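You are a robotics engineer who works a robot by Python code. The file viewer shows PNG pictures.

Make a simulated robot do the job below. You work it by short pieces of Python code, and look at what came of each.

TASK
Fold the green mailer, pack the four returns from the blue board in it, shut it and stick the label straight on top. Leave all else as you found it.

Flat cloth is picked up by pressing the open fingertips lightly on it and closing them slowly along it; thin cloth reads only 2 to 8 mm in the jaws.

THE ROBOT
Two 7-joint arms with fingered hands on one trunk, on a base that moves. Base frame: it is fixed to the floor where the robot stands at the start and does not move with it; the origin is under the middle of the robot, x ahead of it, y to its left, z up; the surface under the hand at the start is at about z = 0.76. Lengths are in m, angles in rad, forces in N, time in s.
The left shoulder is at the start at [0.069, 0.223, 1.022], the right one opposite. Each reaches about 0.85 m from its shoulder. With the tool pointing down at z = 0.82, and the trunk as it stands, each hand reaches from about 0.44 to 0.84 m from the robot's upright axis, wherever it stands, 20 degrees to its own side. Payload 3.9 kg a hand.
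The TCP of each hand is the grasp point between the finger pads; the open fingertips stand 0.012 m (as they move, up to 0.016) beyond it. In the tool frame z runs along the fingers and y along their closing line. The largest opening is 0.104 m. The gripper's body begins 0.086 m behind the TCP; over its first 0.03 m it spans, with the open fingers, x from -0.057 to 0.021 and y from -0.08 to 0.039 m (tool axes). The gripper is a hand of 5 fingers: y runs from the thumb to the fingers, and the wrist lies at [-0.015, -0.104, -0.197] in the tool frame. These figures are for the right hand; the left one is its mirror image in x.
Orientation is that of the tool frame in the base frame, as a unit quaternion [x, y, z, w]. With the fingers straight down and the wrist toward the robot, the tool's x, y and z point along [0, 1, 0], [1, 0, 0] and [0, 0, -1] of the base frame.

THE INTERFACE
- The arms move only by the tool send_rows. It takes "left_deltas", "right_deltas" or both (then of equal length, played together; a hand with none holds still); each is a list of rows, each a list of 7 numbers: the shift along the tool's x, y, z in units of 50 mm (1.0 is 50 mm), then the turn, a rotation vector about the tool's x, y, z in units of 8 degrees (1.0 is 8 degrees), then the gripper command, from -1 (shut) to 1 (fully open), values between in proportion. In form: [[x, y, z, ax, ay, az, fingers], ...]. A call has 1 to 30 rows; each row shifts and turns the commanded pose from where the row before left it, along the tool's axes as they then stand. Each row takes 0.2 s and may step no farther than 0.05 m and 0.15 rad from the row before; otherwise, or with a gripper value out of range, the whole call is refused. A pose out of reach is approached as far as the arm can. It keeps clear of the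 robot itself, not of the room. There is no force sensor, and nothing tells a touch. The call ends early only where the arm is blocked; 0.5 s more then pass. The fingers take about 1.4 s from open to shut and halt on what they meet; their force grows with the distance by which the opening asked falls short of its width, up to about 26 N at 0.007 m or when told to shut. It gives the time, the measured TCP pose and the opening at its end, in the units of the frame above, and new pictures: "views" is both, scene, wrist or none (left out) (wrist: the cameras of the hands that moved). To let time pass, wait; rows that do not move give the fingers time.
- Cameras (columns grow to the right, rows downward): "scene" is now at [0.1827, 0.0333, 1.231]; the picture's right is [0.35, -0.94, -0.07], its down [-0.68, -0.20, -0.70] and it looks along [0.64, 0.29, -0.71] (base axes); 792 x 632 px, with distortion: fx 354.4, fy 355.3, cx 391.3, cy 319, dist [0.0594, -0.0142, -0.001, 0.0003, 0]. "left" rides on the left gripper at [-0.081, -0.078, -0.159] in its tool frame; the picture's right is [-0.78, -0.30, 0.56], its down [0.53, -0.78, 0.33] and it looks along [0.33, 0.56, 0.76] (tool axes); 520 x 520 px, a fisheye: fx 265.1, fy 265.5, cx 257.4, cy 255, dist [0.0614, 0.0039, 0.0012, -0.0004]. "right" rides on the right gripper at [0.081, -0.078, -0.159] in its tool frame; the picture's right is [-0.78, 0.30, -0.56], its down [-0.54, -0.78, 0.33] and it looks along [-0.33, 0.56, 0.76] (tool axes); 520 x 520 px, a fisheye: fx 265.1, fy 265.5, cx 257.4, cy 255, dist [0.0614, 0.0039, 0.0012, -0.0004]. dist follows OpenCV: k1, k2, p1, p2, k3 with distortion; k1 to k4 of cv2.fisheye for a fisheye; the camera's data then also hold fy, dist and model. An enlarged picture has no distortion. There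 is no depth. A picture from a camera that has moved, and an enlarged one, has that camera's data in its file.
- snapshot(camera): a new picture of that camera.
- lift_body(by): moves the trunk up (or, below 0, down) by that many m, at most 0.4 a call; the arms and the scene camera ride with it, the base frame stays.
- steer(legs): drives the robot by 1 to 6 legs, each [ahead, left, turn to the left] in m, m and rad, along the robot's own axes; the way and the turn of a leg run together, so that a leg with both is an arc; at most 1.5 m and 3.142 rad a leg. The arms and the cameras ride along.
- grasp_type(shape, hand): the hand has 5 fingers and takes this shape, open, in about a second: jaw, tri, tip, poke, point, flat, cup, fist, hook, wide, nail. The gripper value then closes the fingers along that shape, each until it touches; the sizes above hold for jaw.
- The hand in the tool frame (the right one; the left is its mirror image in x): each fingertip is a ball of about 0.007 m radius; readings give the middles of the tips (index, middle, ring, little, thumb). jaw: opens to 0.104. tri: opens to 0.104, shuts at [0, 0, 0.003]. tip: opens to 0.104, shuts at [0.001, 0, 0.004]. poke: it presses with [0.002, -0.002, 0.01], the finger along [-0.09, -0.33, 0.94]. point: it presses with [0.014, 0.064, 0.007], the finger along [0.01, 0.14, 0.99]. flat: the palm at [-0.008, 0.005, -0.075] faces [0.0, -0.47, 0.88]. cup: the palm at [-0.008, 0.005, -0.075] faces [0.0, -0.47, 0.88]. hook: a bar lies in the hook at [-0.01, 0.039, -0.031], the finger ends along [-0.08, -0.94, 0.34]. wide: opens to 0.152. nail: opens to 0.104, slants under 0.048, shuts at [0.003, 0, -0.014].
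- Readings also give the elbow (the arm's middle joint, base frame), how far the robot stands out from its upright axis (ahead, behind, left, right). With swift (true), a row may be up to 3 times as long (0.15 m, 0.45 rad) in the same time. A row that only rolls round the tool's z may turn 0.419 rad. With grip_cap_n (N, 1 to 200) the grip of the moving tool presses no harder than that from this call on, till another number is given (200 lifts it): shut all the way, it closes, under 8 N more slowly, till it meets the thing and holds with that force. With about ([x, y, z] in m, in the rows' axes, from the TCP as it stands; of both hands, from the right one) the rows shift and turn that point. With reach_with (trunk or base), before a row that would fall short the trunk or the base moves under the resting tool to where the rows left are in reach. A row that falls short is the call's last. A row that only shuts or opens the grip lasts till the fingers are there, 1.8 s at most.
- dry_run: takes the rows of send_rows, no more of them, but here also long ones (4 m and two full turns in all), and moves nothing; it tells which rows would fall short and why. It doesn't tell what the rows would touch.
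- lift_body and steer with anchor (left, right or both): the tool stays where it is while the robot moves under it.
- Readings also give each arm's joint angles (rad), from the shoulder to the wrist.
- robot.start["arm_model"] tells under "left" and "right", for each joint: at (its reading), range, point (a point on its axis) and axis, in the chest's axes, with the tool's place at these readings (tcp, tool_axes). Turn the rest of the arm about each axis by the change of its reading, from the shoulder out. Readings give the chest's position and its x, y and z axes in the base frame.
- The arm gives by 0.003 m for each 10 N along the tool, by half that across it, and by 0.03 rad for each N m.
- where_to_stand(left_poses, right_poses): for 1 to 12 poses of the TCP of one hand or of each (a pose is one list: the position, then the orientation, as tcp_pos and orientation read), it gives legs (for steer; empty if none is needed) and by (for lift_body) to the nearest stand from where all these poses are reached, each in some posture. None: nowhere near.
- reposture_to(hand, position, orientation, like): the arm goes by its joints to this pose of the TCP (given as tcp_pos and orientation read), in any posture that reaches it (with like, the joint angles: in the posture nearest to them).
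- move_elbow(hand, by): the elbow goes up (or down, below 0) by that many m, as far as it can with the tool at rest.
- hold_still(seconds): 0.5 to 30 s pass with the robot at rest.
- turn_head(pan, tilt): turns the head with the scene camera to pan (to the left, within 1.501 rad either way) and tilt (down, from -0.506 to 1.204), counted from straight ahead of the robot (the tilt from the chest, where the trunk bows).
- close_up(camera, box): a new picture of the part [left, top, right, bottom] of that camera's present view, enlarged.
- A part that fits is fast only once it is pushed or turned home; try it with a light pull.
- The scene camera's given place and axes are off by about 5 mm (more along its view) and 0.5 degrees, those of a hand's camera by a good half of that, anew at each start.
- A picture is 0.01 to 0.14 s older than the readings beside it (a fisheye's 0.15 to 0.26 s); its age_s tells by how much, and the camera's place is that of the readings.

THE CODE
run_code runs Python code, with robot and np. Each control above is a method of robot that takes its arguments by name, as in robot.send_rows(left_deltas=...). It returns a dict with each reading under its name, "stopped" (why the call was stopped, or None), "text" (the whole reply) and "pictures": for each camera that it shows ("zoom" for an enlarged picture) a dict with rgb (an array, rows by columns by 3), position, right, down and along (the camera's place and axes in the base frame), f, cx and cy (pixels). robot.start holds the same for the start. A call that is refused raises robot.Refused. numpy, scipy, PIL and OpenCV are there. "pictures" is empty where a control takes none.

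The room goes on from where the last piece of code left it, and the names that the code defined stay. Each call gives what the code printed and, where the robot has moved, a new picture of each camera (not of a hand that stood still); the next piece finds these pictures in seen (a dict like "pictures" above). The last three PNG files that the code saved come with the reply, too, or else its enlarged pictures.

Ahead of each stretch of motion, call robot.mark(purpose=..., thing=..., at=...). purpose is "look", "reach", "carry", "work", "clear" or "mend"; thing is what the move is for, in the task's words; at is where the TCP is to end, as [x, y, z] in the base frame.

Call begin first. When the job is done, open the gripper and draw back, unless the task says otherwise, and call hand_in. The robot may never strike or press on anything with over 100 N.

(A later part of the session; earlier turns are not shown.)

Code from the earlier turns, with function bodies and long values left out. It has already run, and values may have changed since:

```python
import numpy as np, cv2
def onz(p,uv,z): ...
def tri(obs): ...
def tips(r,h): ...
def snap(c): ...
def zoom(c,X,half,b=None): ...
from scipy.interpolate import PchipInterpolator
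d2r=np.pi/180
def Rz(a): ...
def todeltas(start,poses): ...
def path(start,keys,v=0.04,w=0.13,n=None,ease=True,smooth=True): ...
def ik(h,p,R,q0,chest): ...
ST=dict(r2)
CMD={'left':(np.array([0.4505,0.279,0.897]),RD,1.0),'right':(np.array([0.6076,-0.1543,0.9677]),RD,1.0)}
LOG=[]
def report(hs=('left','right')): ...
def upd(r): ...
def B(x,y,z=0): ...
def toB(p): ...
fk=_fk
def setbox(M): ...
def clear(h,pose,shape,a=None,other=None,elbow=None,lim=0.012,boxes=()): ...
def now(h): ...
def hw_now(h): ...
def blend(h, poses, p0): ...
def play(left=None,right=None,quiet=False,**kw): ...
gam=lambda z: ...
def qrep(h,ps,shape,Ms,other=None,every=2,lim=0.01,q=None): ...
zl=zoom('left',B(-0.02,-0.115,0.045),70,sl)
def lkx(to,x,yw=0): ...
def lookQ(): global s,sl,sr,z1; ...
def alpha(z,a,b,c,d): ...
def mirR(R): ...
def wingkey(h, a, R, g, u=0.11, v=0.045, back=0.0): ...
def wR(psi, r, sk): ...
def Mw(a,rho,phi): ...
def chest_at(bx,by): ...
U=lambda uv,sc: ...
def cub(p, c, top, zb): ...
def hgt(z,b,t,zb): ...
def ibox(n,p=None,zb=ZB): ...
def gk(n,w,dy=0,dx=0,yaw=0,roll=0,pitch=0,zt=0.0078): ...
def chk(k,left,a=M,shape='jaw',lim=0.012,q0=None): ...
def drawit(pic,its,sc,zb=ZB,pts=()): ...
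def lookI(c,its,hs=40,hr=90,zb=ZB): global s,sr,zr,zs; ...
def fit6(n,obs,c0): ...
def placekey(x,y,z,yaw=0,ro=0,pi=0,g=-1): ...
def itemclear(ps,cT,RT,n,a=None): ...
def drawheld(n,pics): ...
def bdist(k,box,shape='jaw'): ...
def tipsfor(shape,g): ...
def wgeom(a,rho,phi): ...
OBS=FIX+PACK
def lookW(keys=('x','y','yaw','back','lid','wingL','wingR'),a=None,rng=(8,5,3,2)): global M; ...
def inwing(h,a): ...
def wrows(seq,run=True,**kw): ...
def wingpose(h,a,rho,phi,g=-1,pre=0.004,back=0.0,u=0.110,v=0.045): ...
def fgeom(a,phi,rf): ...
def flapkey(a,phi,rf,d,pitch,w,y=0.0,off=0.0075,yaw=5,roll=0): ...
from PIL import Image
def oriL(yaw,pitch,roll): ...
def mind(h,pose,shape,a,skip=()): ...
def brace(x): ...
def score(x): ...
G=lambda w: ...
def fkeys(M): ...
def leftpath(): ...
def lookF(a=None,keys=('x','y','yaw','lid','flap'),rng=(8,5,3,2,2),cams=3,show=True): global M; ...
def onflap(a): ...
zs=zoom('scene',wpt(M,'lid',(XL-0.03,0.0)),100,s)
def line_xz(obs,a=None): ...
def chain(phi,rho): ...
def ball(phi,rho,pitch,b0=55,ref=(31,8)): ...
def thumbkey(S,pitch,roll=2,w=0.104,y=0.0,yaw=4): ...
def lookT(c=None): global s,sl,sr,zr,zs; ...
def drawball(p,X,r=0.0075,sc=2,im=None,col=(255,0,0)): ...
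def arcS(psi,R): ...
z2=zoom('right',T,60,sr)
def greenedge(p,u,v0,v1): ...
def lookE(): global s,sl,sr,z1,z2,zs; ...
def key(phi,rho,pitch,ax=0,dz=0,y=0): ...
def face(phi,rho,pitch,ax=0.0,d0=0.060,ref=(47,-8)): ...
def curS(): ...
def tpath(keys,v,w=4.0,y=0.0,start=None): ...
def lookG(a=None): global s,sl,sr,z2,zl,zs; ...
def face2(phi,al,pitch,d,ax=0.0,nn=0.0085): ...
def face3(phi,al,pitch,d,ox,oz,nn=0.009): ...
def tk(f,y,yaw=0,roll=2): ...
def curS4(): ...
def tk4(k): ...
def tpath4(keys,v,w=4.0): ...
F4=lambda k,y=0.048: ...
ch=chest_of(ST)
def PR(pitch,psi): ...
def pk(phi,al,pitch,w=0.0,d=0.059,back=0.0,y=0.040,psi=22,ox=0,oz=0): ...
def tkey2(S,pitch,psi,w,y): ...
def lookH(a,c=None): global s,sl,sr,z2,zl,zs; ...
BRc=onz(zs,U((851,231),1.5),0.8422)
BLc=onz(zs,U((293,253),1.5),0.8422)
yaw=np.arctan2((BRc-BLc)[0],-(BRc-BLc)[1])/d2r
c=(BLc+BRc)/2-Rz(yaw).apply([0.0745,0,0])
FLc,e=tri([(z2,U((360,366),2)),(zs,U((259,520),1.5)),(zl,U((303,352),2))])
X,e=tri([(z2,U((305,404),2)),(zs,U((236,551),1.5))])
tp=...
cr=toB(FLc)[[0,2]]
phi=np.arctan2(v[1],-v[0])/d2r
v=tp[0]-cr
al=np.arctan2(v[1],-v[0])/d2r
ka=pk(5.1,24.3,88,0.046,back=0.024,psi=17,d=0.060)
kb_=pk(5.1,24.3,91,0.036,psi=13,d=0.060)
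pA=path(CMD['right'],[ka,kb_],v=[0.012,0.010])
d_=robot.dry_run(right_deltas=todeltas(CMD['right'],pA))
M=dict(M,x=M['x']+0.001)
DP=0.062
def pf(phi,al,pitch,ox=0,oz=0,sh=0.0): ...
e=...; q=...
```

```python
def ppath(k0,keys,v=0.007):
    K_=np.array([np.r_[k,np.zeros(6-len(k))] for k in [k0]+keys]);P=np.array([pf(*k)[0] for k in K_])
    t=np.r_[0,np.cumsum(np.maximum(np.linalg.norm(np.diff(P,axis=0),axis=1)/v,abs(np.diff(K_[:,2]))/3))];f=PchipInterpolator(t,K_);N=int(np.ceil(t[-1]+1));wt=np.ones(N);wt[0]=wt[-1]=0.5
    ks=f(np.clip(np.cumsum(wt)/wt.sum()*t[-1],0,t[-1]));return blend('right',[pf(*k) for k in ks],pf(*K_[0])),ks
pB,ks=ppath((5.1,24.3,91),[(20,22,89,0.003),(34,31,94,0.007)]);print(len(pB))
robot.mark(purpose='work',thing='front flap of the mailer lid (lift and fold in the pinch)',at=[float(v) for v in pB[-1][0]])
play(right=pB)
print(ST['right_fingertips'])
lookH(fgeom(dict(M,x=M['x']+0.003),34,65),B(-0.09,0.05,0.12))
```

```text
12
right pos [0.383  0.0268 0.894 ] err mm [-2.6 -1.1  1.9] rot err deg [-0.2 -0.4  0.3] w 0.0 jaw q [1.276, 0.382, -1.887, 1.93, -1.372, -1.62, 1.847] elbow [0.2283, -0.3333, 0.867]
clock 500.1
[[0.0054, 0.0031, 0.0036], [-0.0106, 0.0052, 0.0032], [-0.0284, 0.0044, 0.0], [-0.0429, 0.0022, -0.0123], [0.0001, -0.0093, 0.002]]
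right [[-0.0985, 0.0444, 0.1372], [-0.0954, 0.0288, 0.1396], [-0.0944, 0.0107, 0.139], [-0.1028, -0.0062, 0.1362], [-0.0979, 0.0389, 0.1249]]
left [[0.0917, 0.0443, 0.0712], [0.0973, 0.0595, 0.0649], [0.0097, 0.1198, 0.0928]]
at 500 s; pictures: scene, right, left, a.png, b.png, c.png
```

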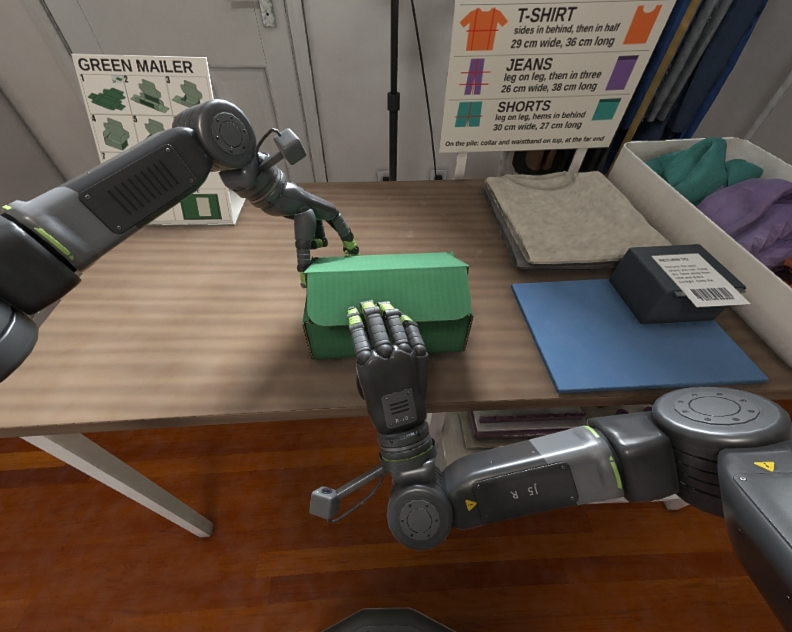

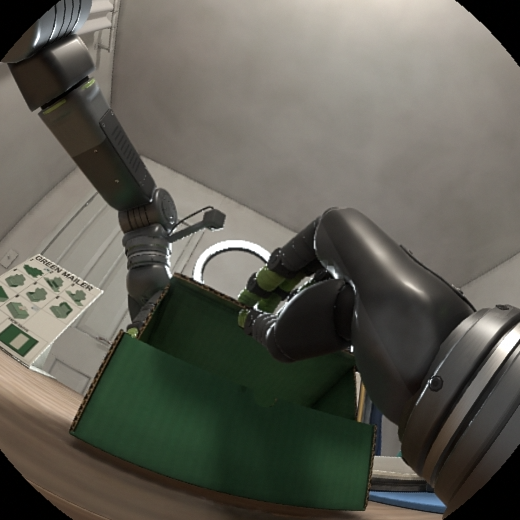

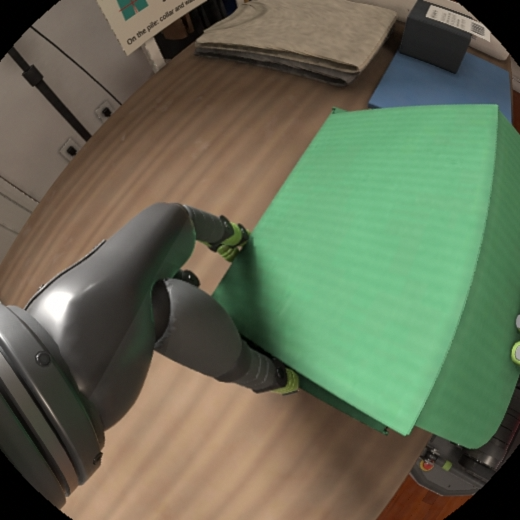

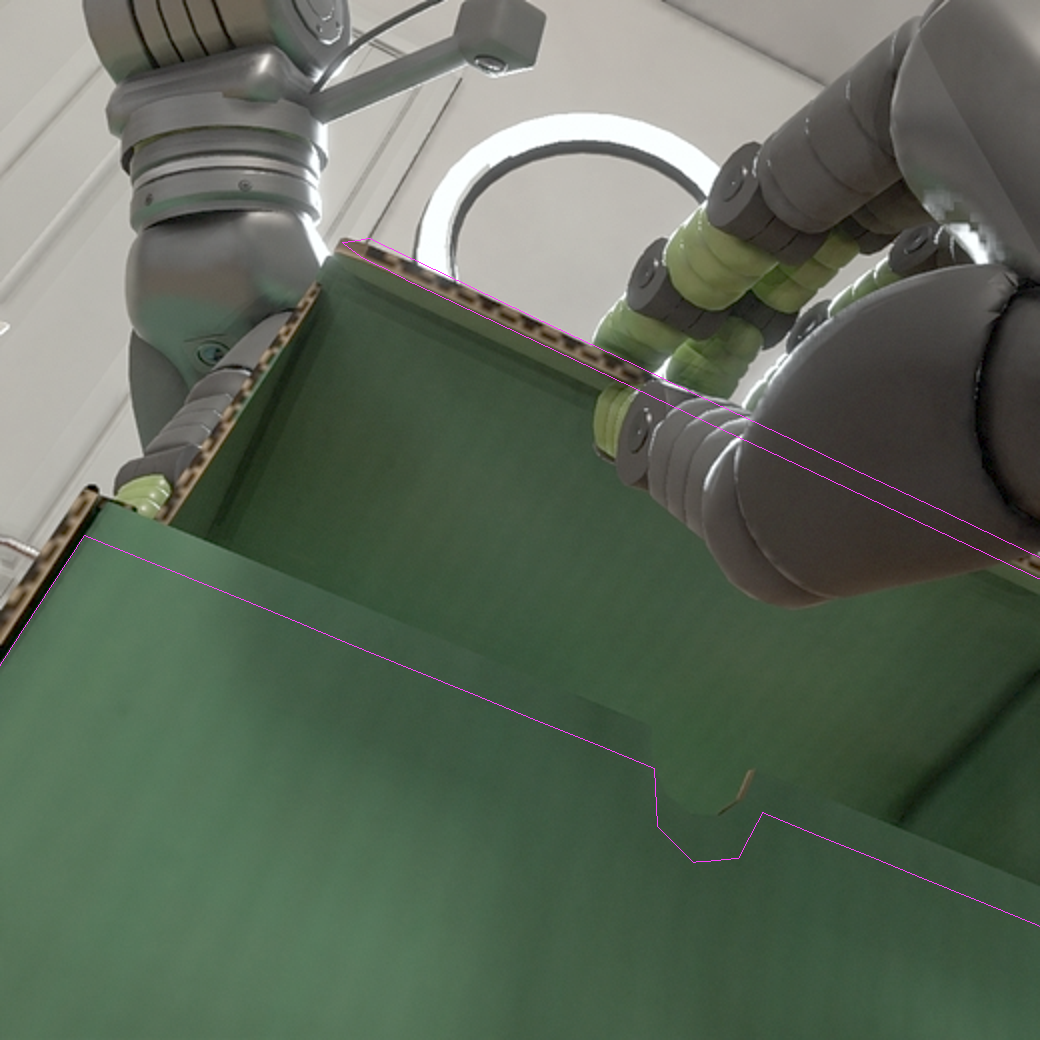

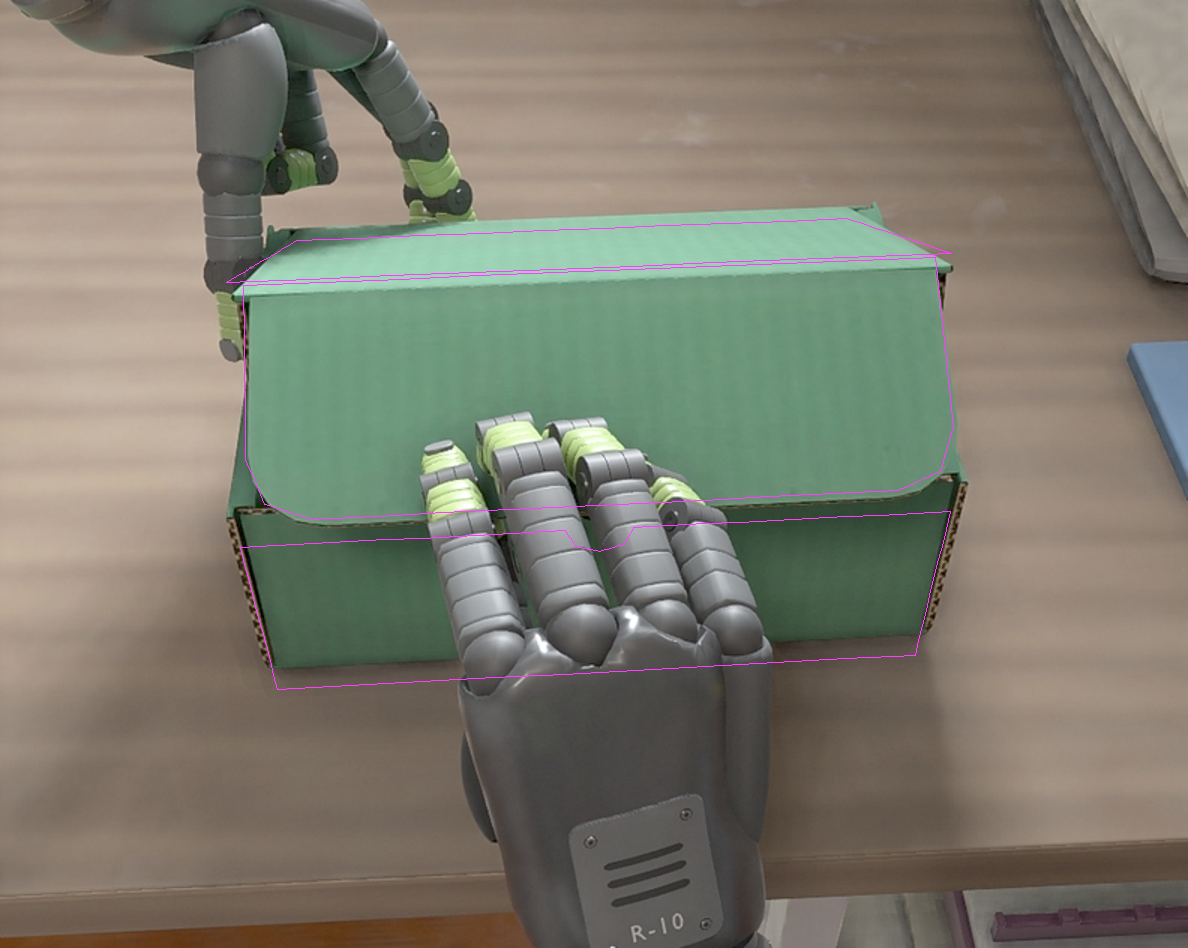

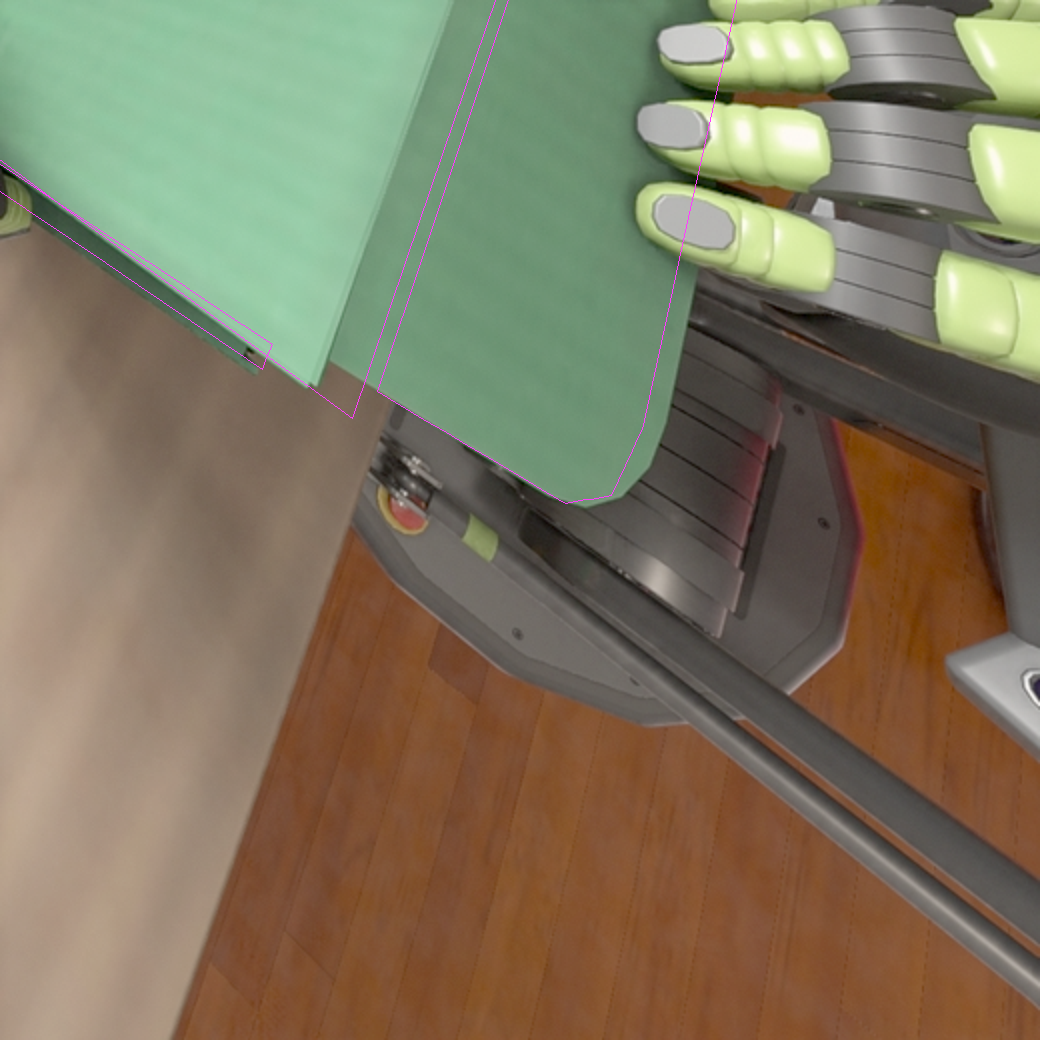

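```python
pB,ks=ppath((34,31,94,0.007),[(45,44,101,0.011,0,0.012)],v=0.005);print(len(pB))
kL=(CMD['left'][0]+Rz(M['yaw']).apply([-0.012,0,0]),CMD['left'][1],CMD['left'][2]);pL=path(CMD['left'],[kL],n=len(pB))
robot.mark(purpose='work',thing='front flap of the mailer lid (fold in the pinch)',at=[float(v) for v in pB[-1][0]])
play(left=pL,right=pB)
print(clear('right',now('right'),'jaw',None,elbow=ST['right_elbow'],lim=0.06,boxes=OBS))
lookH(fgeom(dict(M,x=M['x']-0.005),45,89),B(-0.08,0.05,0.13))
```

```text
6
left pos [0.5234 0.0833 0.8428] err mm [5.8 2.2 0.1] rot err deg [-0.1 -0.7  1.4] w 0.0935 tri q [1.705, 0.466, -1.353, 1.091, 1.745, -1.25, 0.141] elbow [0.2599, 0.3482, 1.0036]
right pos [0.4002 0.028  0.907 ] err mm [-4.1 -1.   4.4] rot err deg [ 0.1 -1.6 -0. ] w 0.0007 jaw q [1.314, 0.354, -1.899, 1.799, -1.461, -1.642, 1.929] elbow [0.2379, -0.3243, 0.8751]
clock 502.0
table:cuff 36,wrist 37
right [[-0.0816, 0.0472, 0.1505], [-0.0804, 0.0292, 0.155], [-0.0784, 0.0114, 0.1543], [-0.0854, -0.0062, 0.1477], [-0.0796, 0.0395, 0.1367]]
left [[0.0787, 0.0469, 0.0708], [0.087, 0.0607, 0.0641], [-0.0013, 0.1199, 0.0918]]
at 502 s; pictures: scene, right, left, a.png, b.png, c.png
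```

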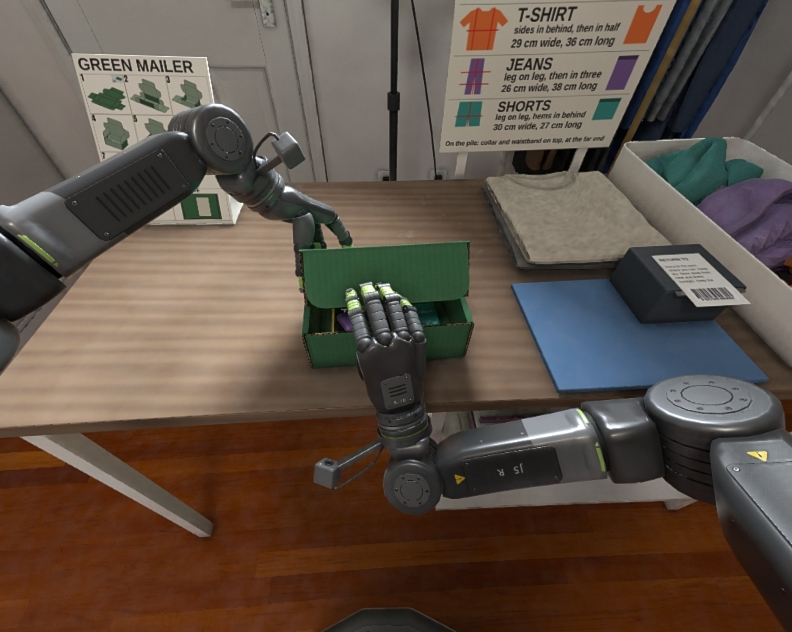

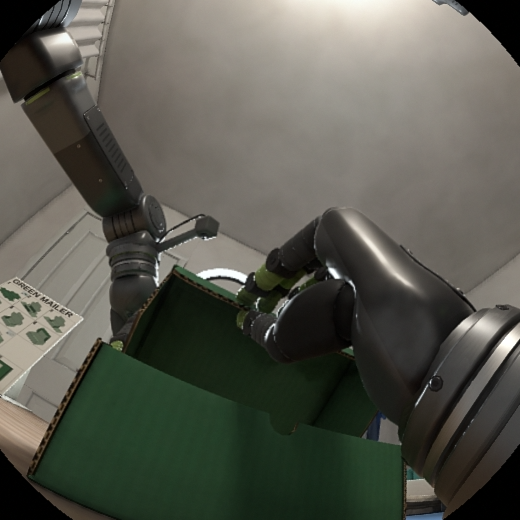

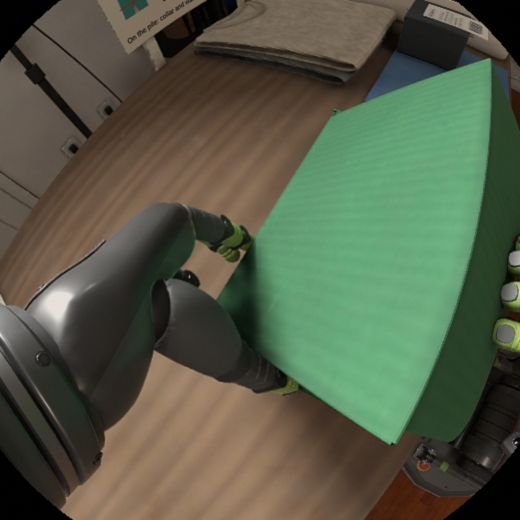

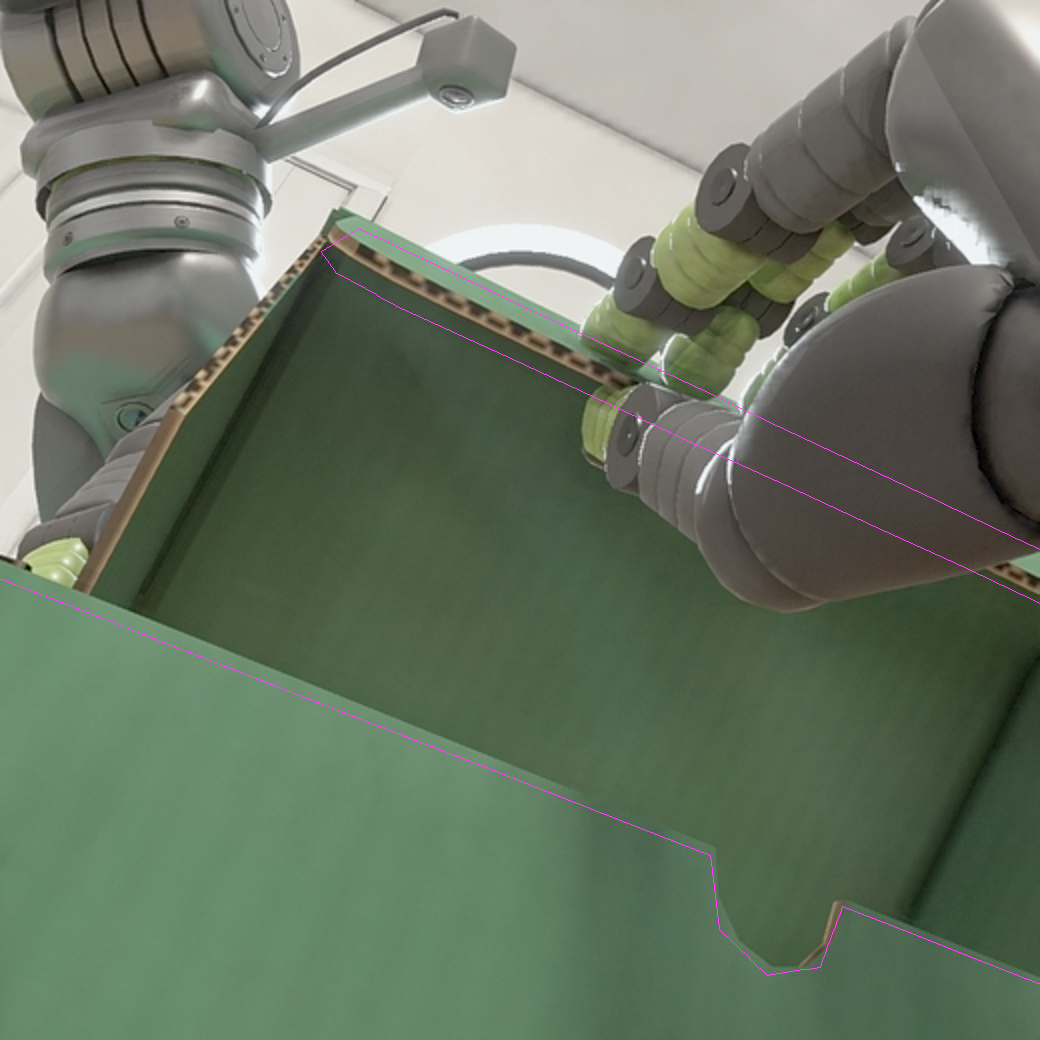

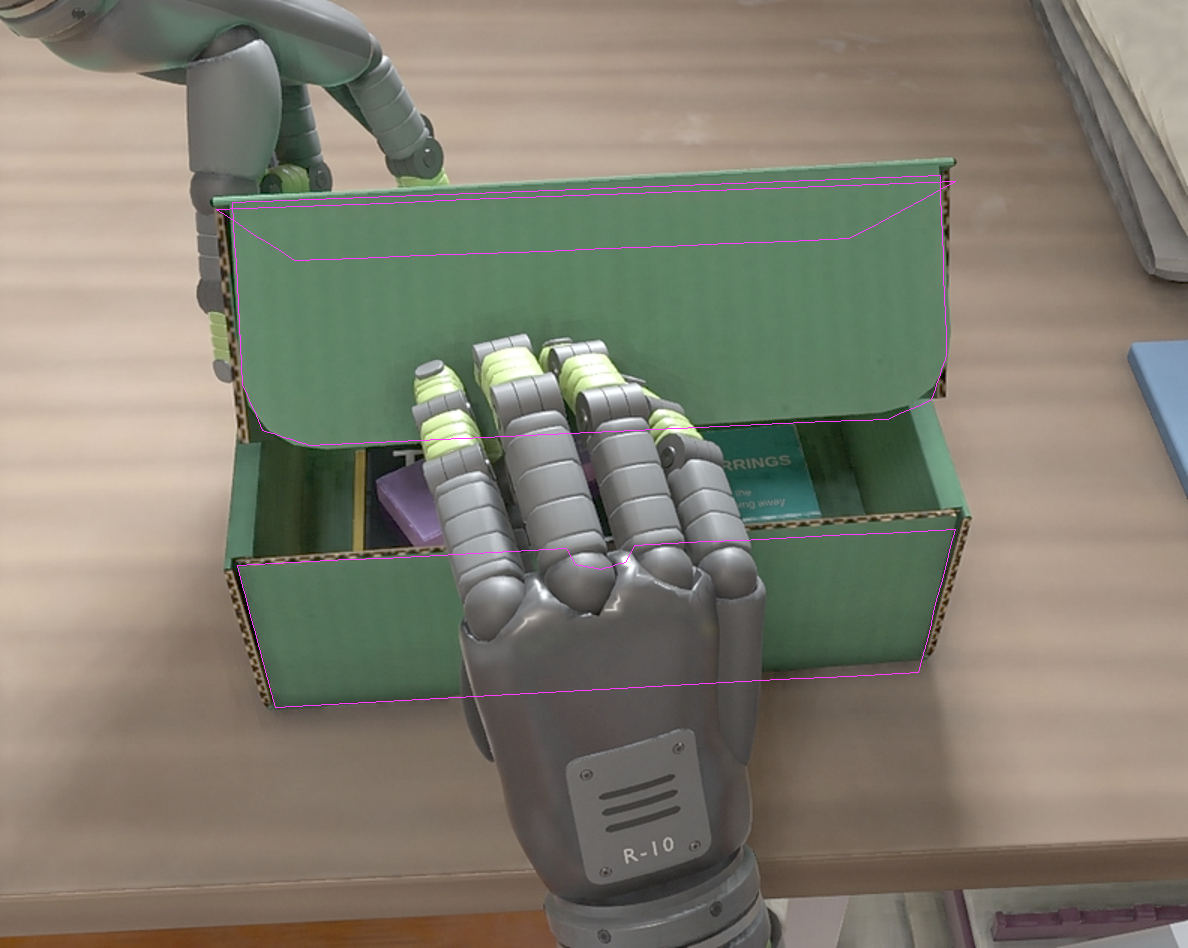

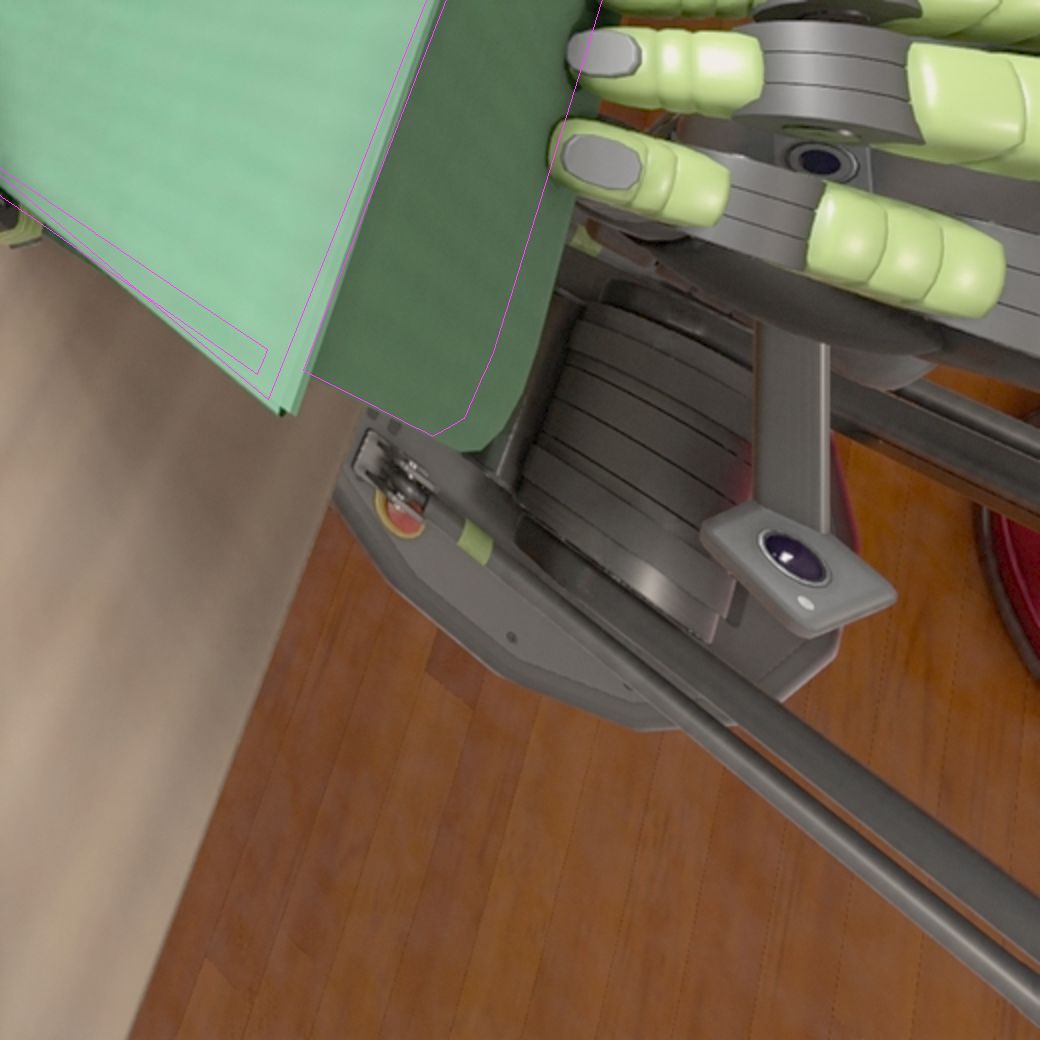

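```python
pB,ks=ppath((45,44,101,0.011,0,0.012),[(44.5,58,111,0.012,0,0.022)],v=0.004);print(len(pB))
kL=(CMD['left'][0]+Rz(M['yaw']).apply([-0.010,0,0]),CMD['left'][1],CMD['left'][2]);pL=path(CMD['left'],[kL],n=len(pB))
print(clear('right',pB[-1],'jaw',fgeom(dict(M,x=M['x']-0.015),44.5,102),elbow=ST['right_elbow'],lim=0.03,boxes=OBS))
robot.mark(purpose='work',thing='front flap of the mailer lid (fold in the pinch)',at=[float(v) for v in pB[-1][0]])
play(left=pL,right=pB)
print(clear('right',now('right'),'jaw',None,elbow=ST['right_elbow'],lim=0.06,boxes=OBS),ST['right_fingertips'])
lookH(fgeom(dict(M,x=M['x']-0.015),45,101),B(-0.08,0.05,0.13))
```

```text
5
table:cuff 0 | front:t2 8 | flap:r3 -7,m3 -7,i3 -6
left pos [0.5137 0.0838 0.843 ] err mm [6.1 3.3 0.3] rot err deg [-0.  -0.8  1.5] w 0.0919 tri q [1.698, 0.496, -1.351, 1.155, 1.737, -1.243, 0.178] elbow [0.2575, 0.3572, 1.0024]
right pos [0.4029 0.0276 0.8977] err mm [-3.3 -1.5  6. ] rot err deg [-0.  -1.8  0.2] w 0.0015 jaw q [1.288, 0.304, -1.923, 1.604, -1.627, -1.717, 2.019] elbow [0.2367, -0.3065, 0.8653]
clock 503.8
table:cuff 1,wrist 6 [[0.0055, 0.0046, 0.0041], [-0.0113, 0.0084, 0.004], [-0.0283, 0.0066, 0.0009], [-0.0433, 0.0007, -0.0131], [0.0, -0.0103, 0.002]]
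right [[-0.0799, 0.0443, 0.143], [-0.0779, 0.0279, 0.148], [-0.0764, 0.0106, 0.1466], [-0.0836, -0.0072, 0.1373], [-0.0749, 0.0384, 0.129]]
left [[0.0692, 0.048, 0.071], [0.0775, 0.0618, 0.0643], [-0.011, 0.1209, 0.092]]
at 504 s; pictures: scene, right, left, a.png, b.png, c.png
```

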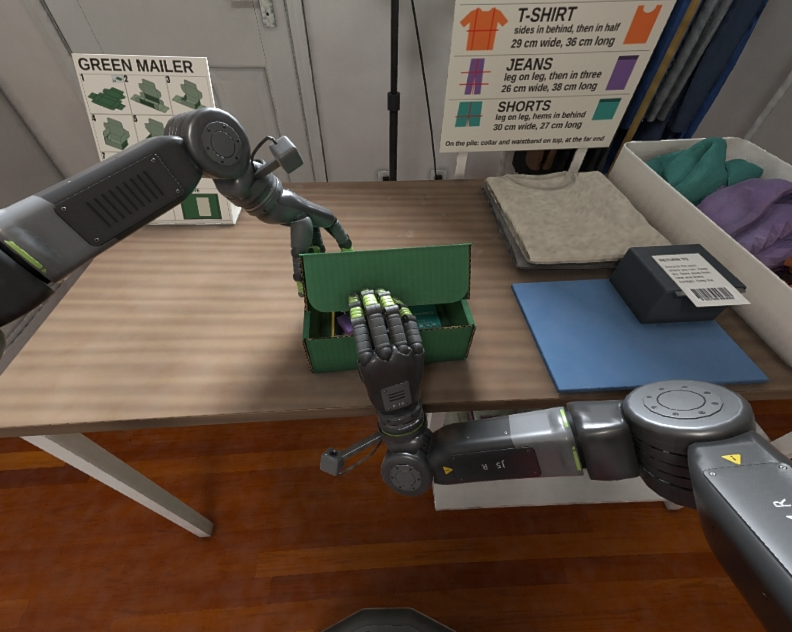

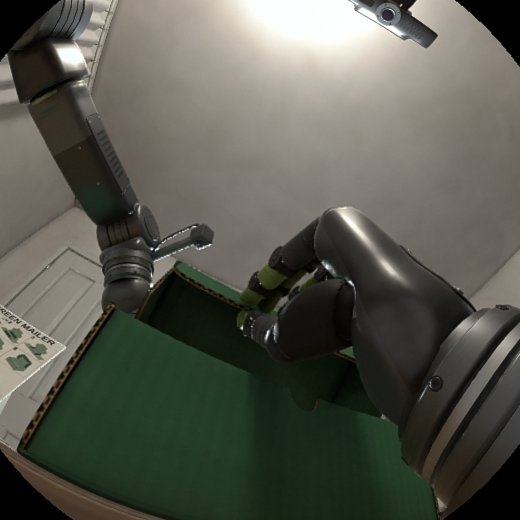

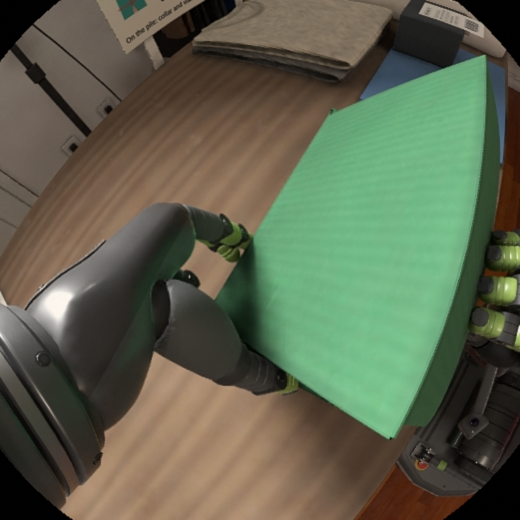

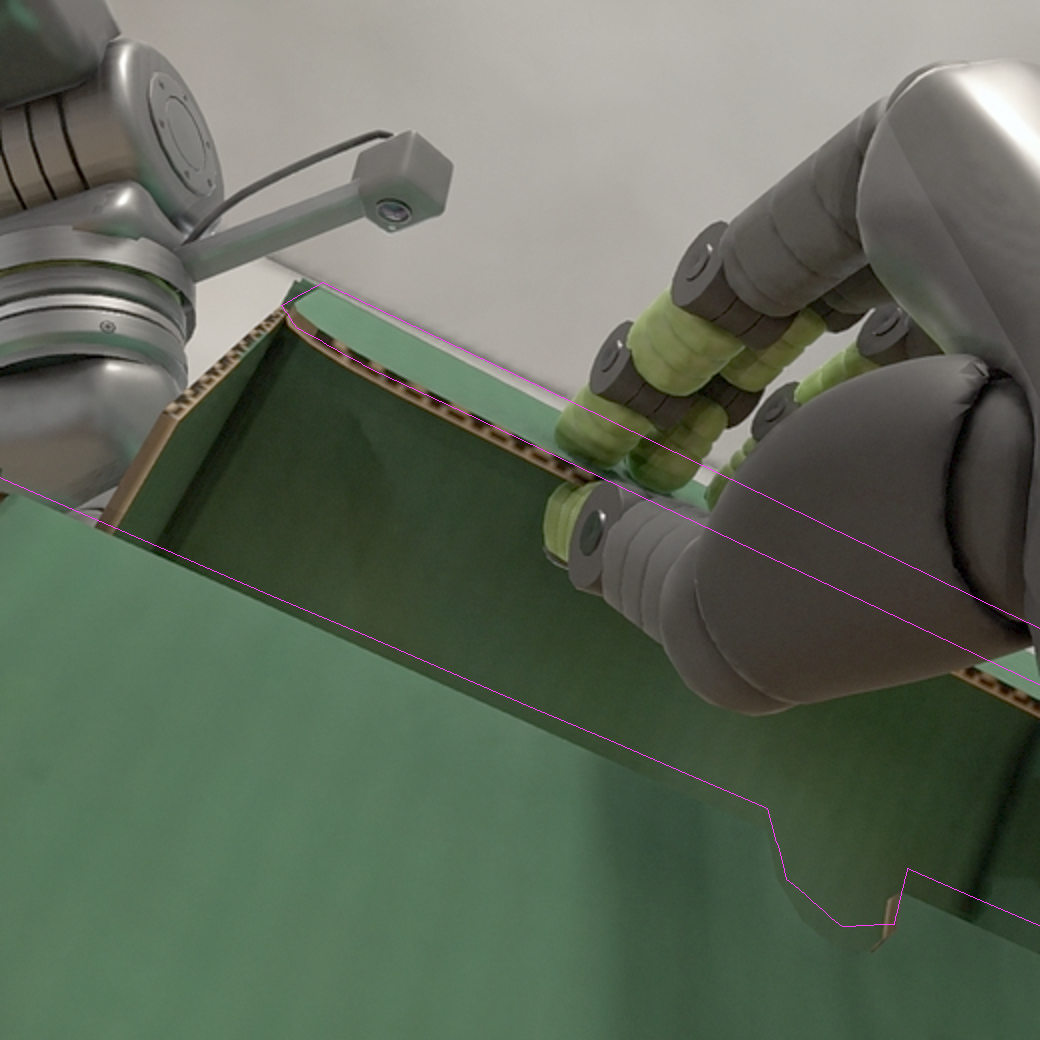

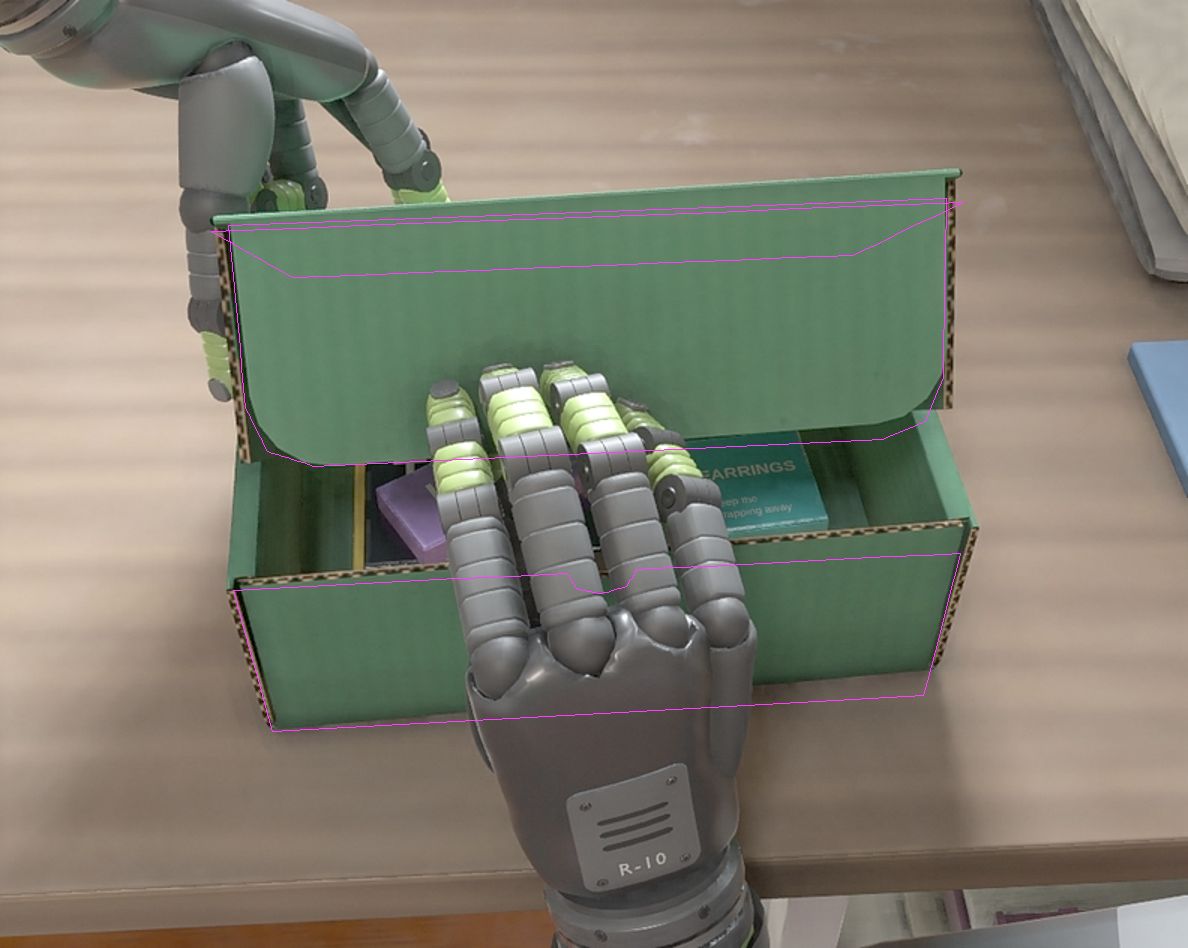

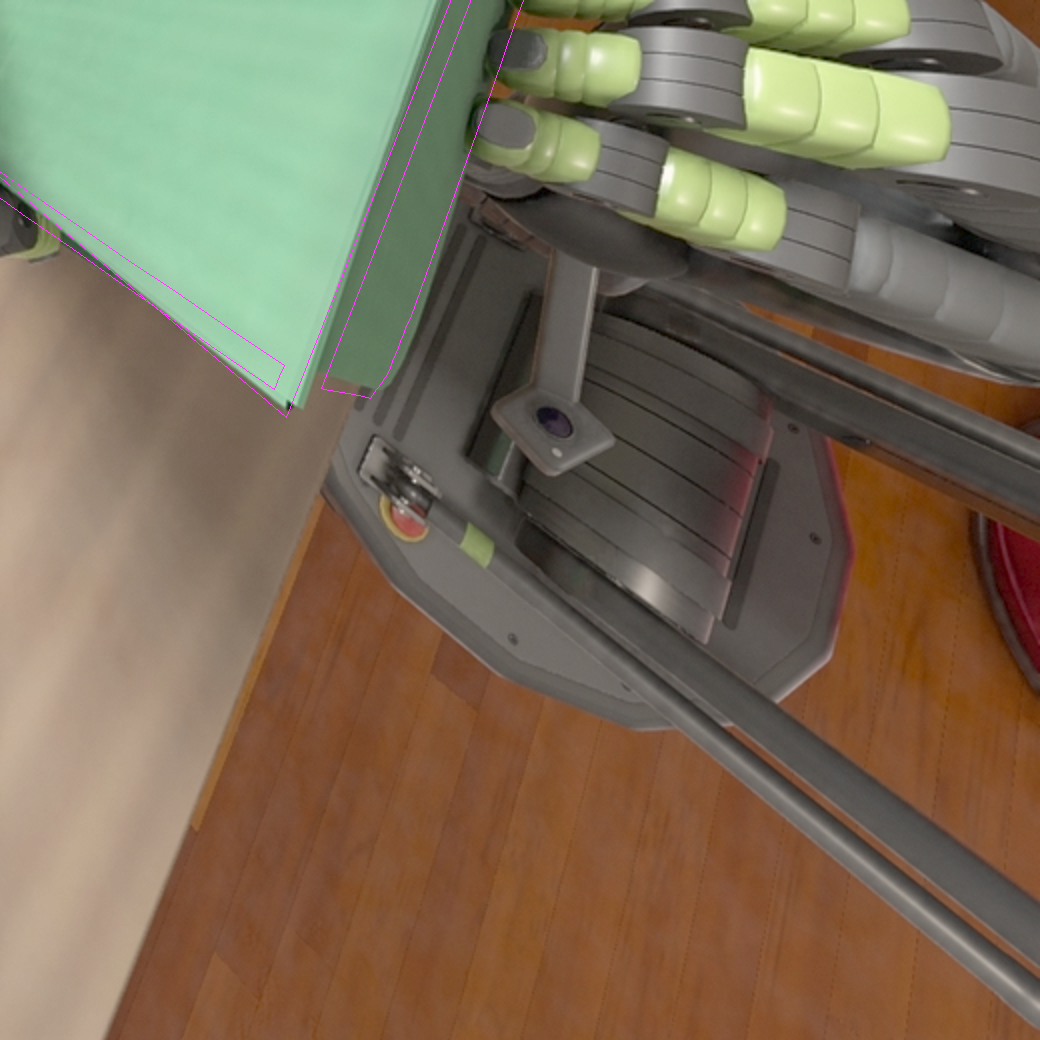

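```python
print(ST['clock'],CMD['right'][0],CMD['left'][0],M)
s=snap('scene');sr=snap('right');sl=snap('left')
zs=zoom('scene',B(-0.05,0,0.08),110,s);zl=zoom('left',B(-0.06,0.09,0.10),110,sl)
Image.fromarray(gam(zs)).resize((1188,948),Image.BICUBIC).save('/workdir/a.png')
Image.fromarray(gam(zl)).resize((1040,1040),Image.BICUBIC).save('/workdir/b.png')
zw=zoom('scene',np.array([0.30,-0.02,0.76]),70,s);Image.fromarray(gam(zw)).save('/workdir/c.png')
```

```text
503.8 [0.4062 0.0291 0.8917] [0.5076 0.0805 0.8427] {'x': np.float64(0.48558178685284437), 'y': np.float64(-0.005706808147306306), 'yaw': np.float64(3.282997374345833), 'front': 91, 'inL': 180, 'back': 91, 'wingL': np.float64(89.02360799994581), 'earBL': 90, 'lid': np.float64(83.91603321284263), 'tilt': 0, 'earBR': 87, 'inR': 180, 'wingR': np.float64(84.98270996306343), 'flap': np.float64(29.37031606248118), 'earFL': 90, 'earFR': 90.0, 'outL': 90, 'roll': 0, 'z': 0.001, 'spL': 90, 'outR': 90, 'spR': 90}
at 504 s; pictures: a.png, b.png, c.png
```

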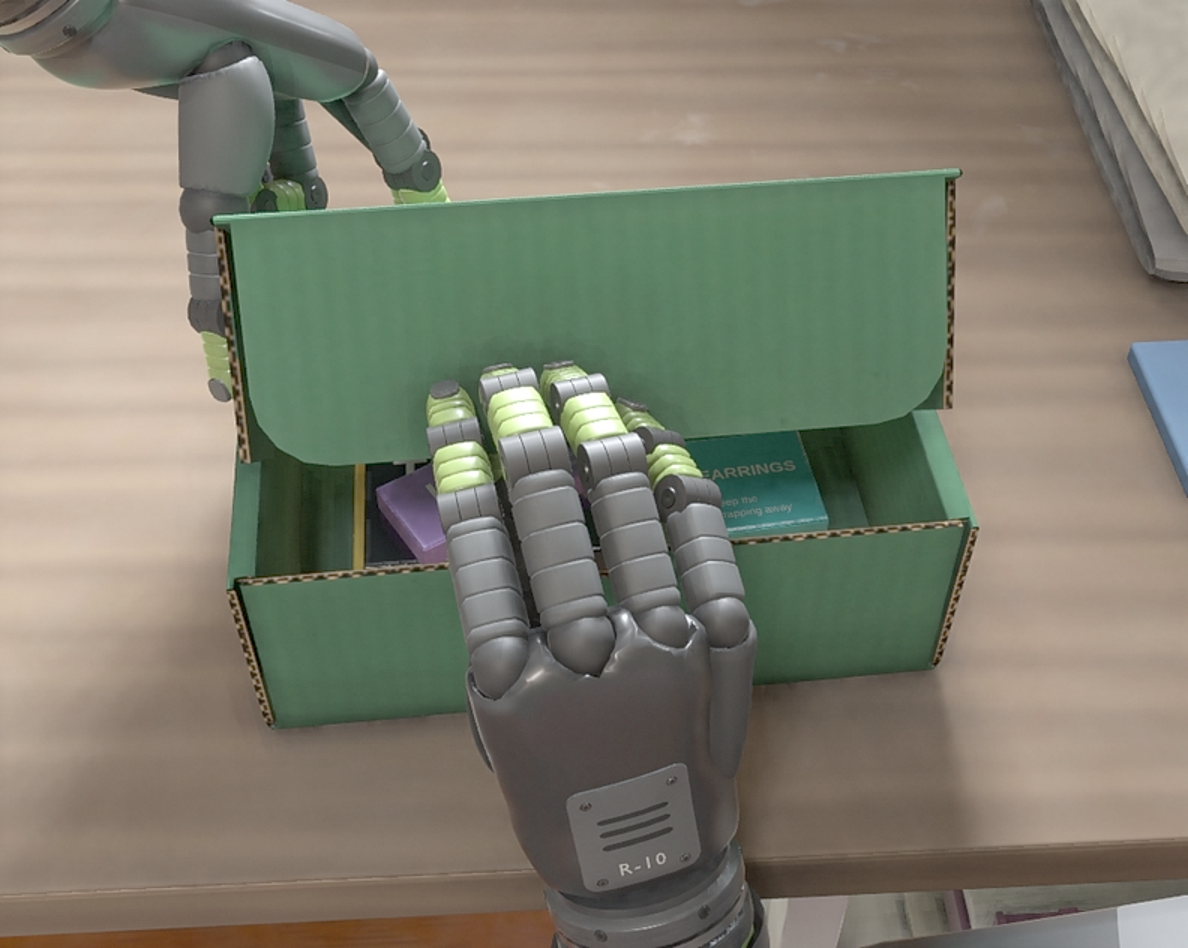

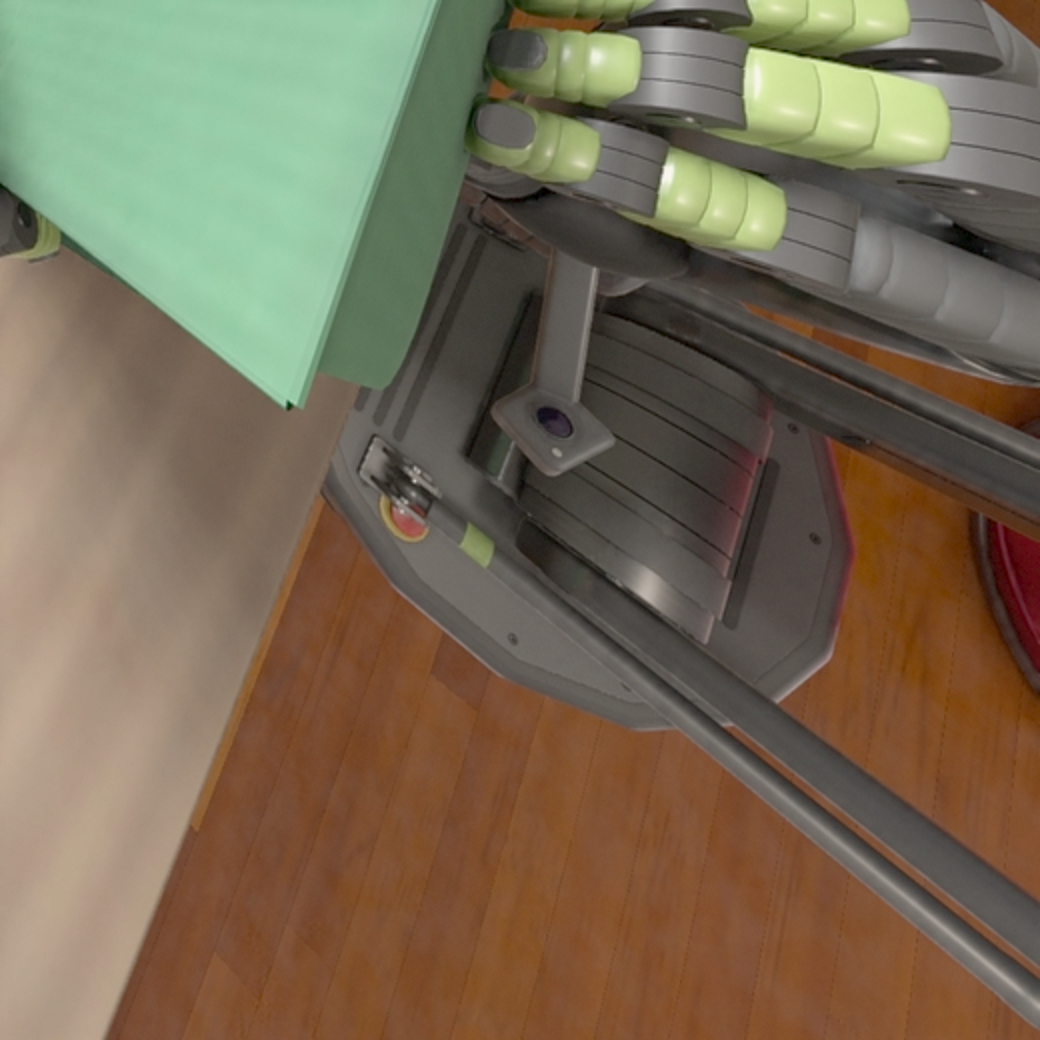

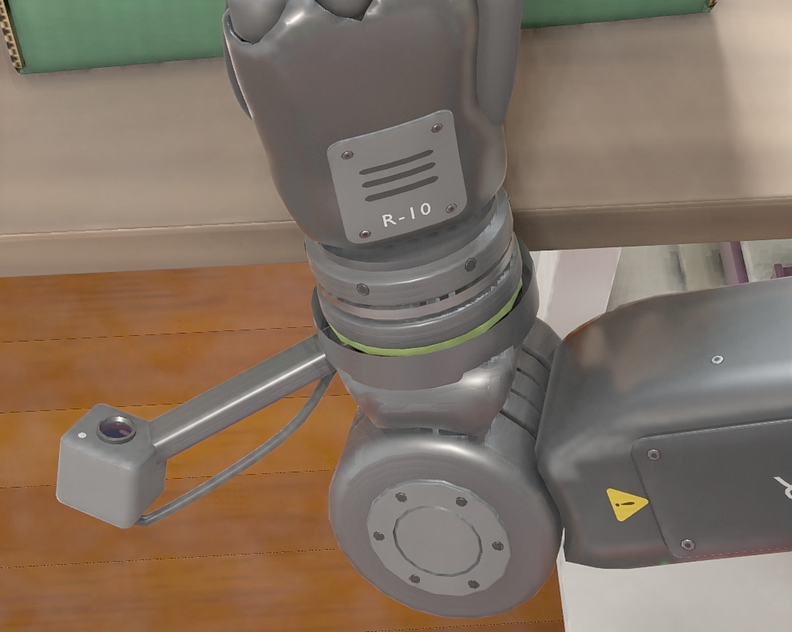

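```python
robot.mark(purpose='work',thing='front flap of the mailer lid (hold the fold)',at=[float(v) for v in CMD['right'][0]])
zs0=zs
r=upd(robot.hold_still(seconds=20));LOG.append(r);report(['left','right'])
s=snap('scene');sl=snap('left');zs=zoom('scene',B(-0.05,0,0.08),110,s)
Image.fromarray(gam(zs)).resize((1188,948),Image.BICUBIC).save('/workdir/a.png')
print(toB(tips(ST,'left'))[[0,1,4]].round(4).tolist(),toB(tips(ST,'right'))[[0,1,4]].round(4).tolist())
```

```text
left pos [0.5101 0.0826 0.8425] err mm [ 2.5  2.1 -0.2] rot err deg [-0.  -0.5  1. ] w 0.0918 tri q [1.696, 0.496, -1.351, 1.157, 1.74, -1.246, 0.173] elbow [0.2571, 0.3566, 1.0004]
right pos [0.4028 0.0281 0.897 ] err mm [-3.4 -1.   5.3] rot err deg [ 0.3 -1.7 -0.1] w 0.0015 jaw q [1.285, 0.298, -1.92, 1.597, -1.623, -1.719, 2.019] elbow [0.2368, -0.3073, 0.8608]
[[0.0646, 0.0464, 0.0697], [0.0735, 0.0604, 0.0636], [-0.0144, 0.1203, 0.0917]] [[-0.0804, 0.0457, 0.1416], [-0.0794, 0.0293, 0.1465], [-0.0738, 0.0392, 0.1267]]
at 524 s; pictures: scene, a.png
```

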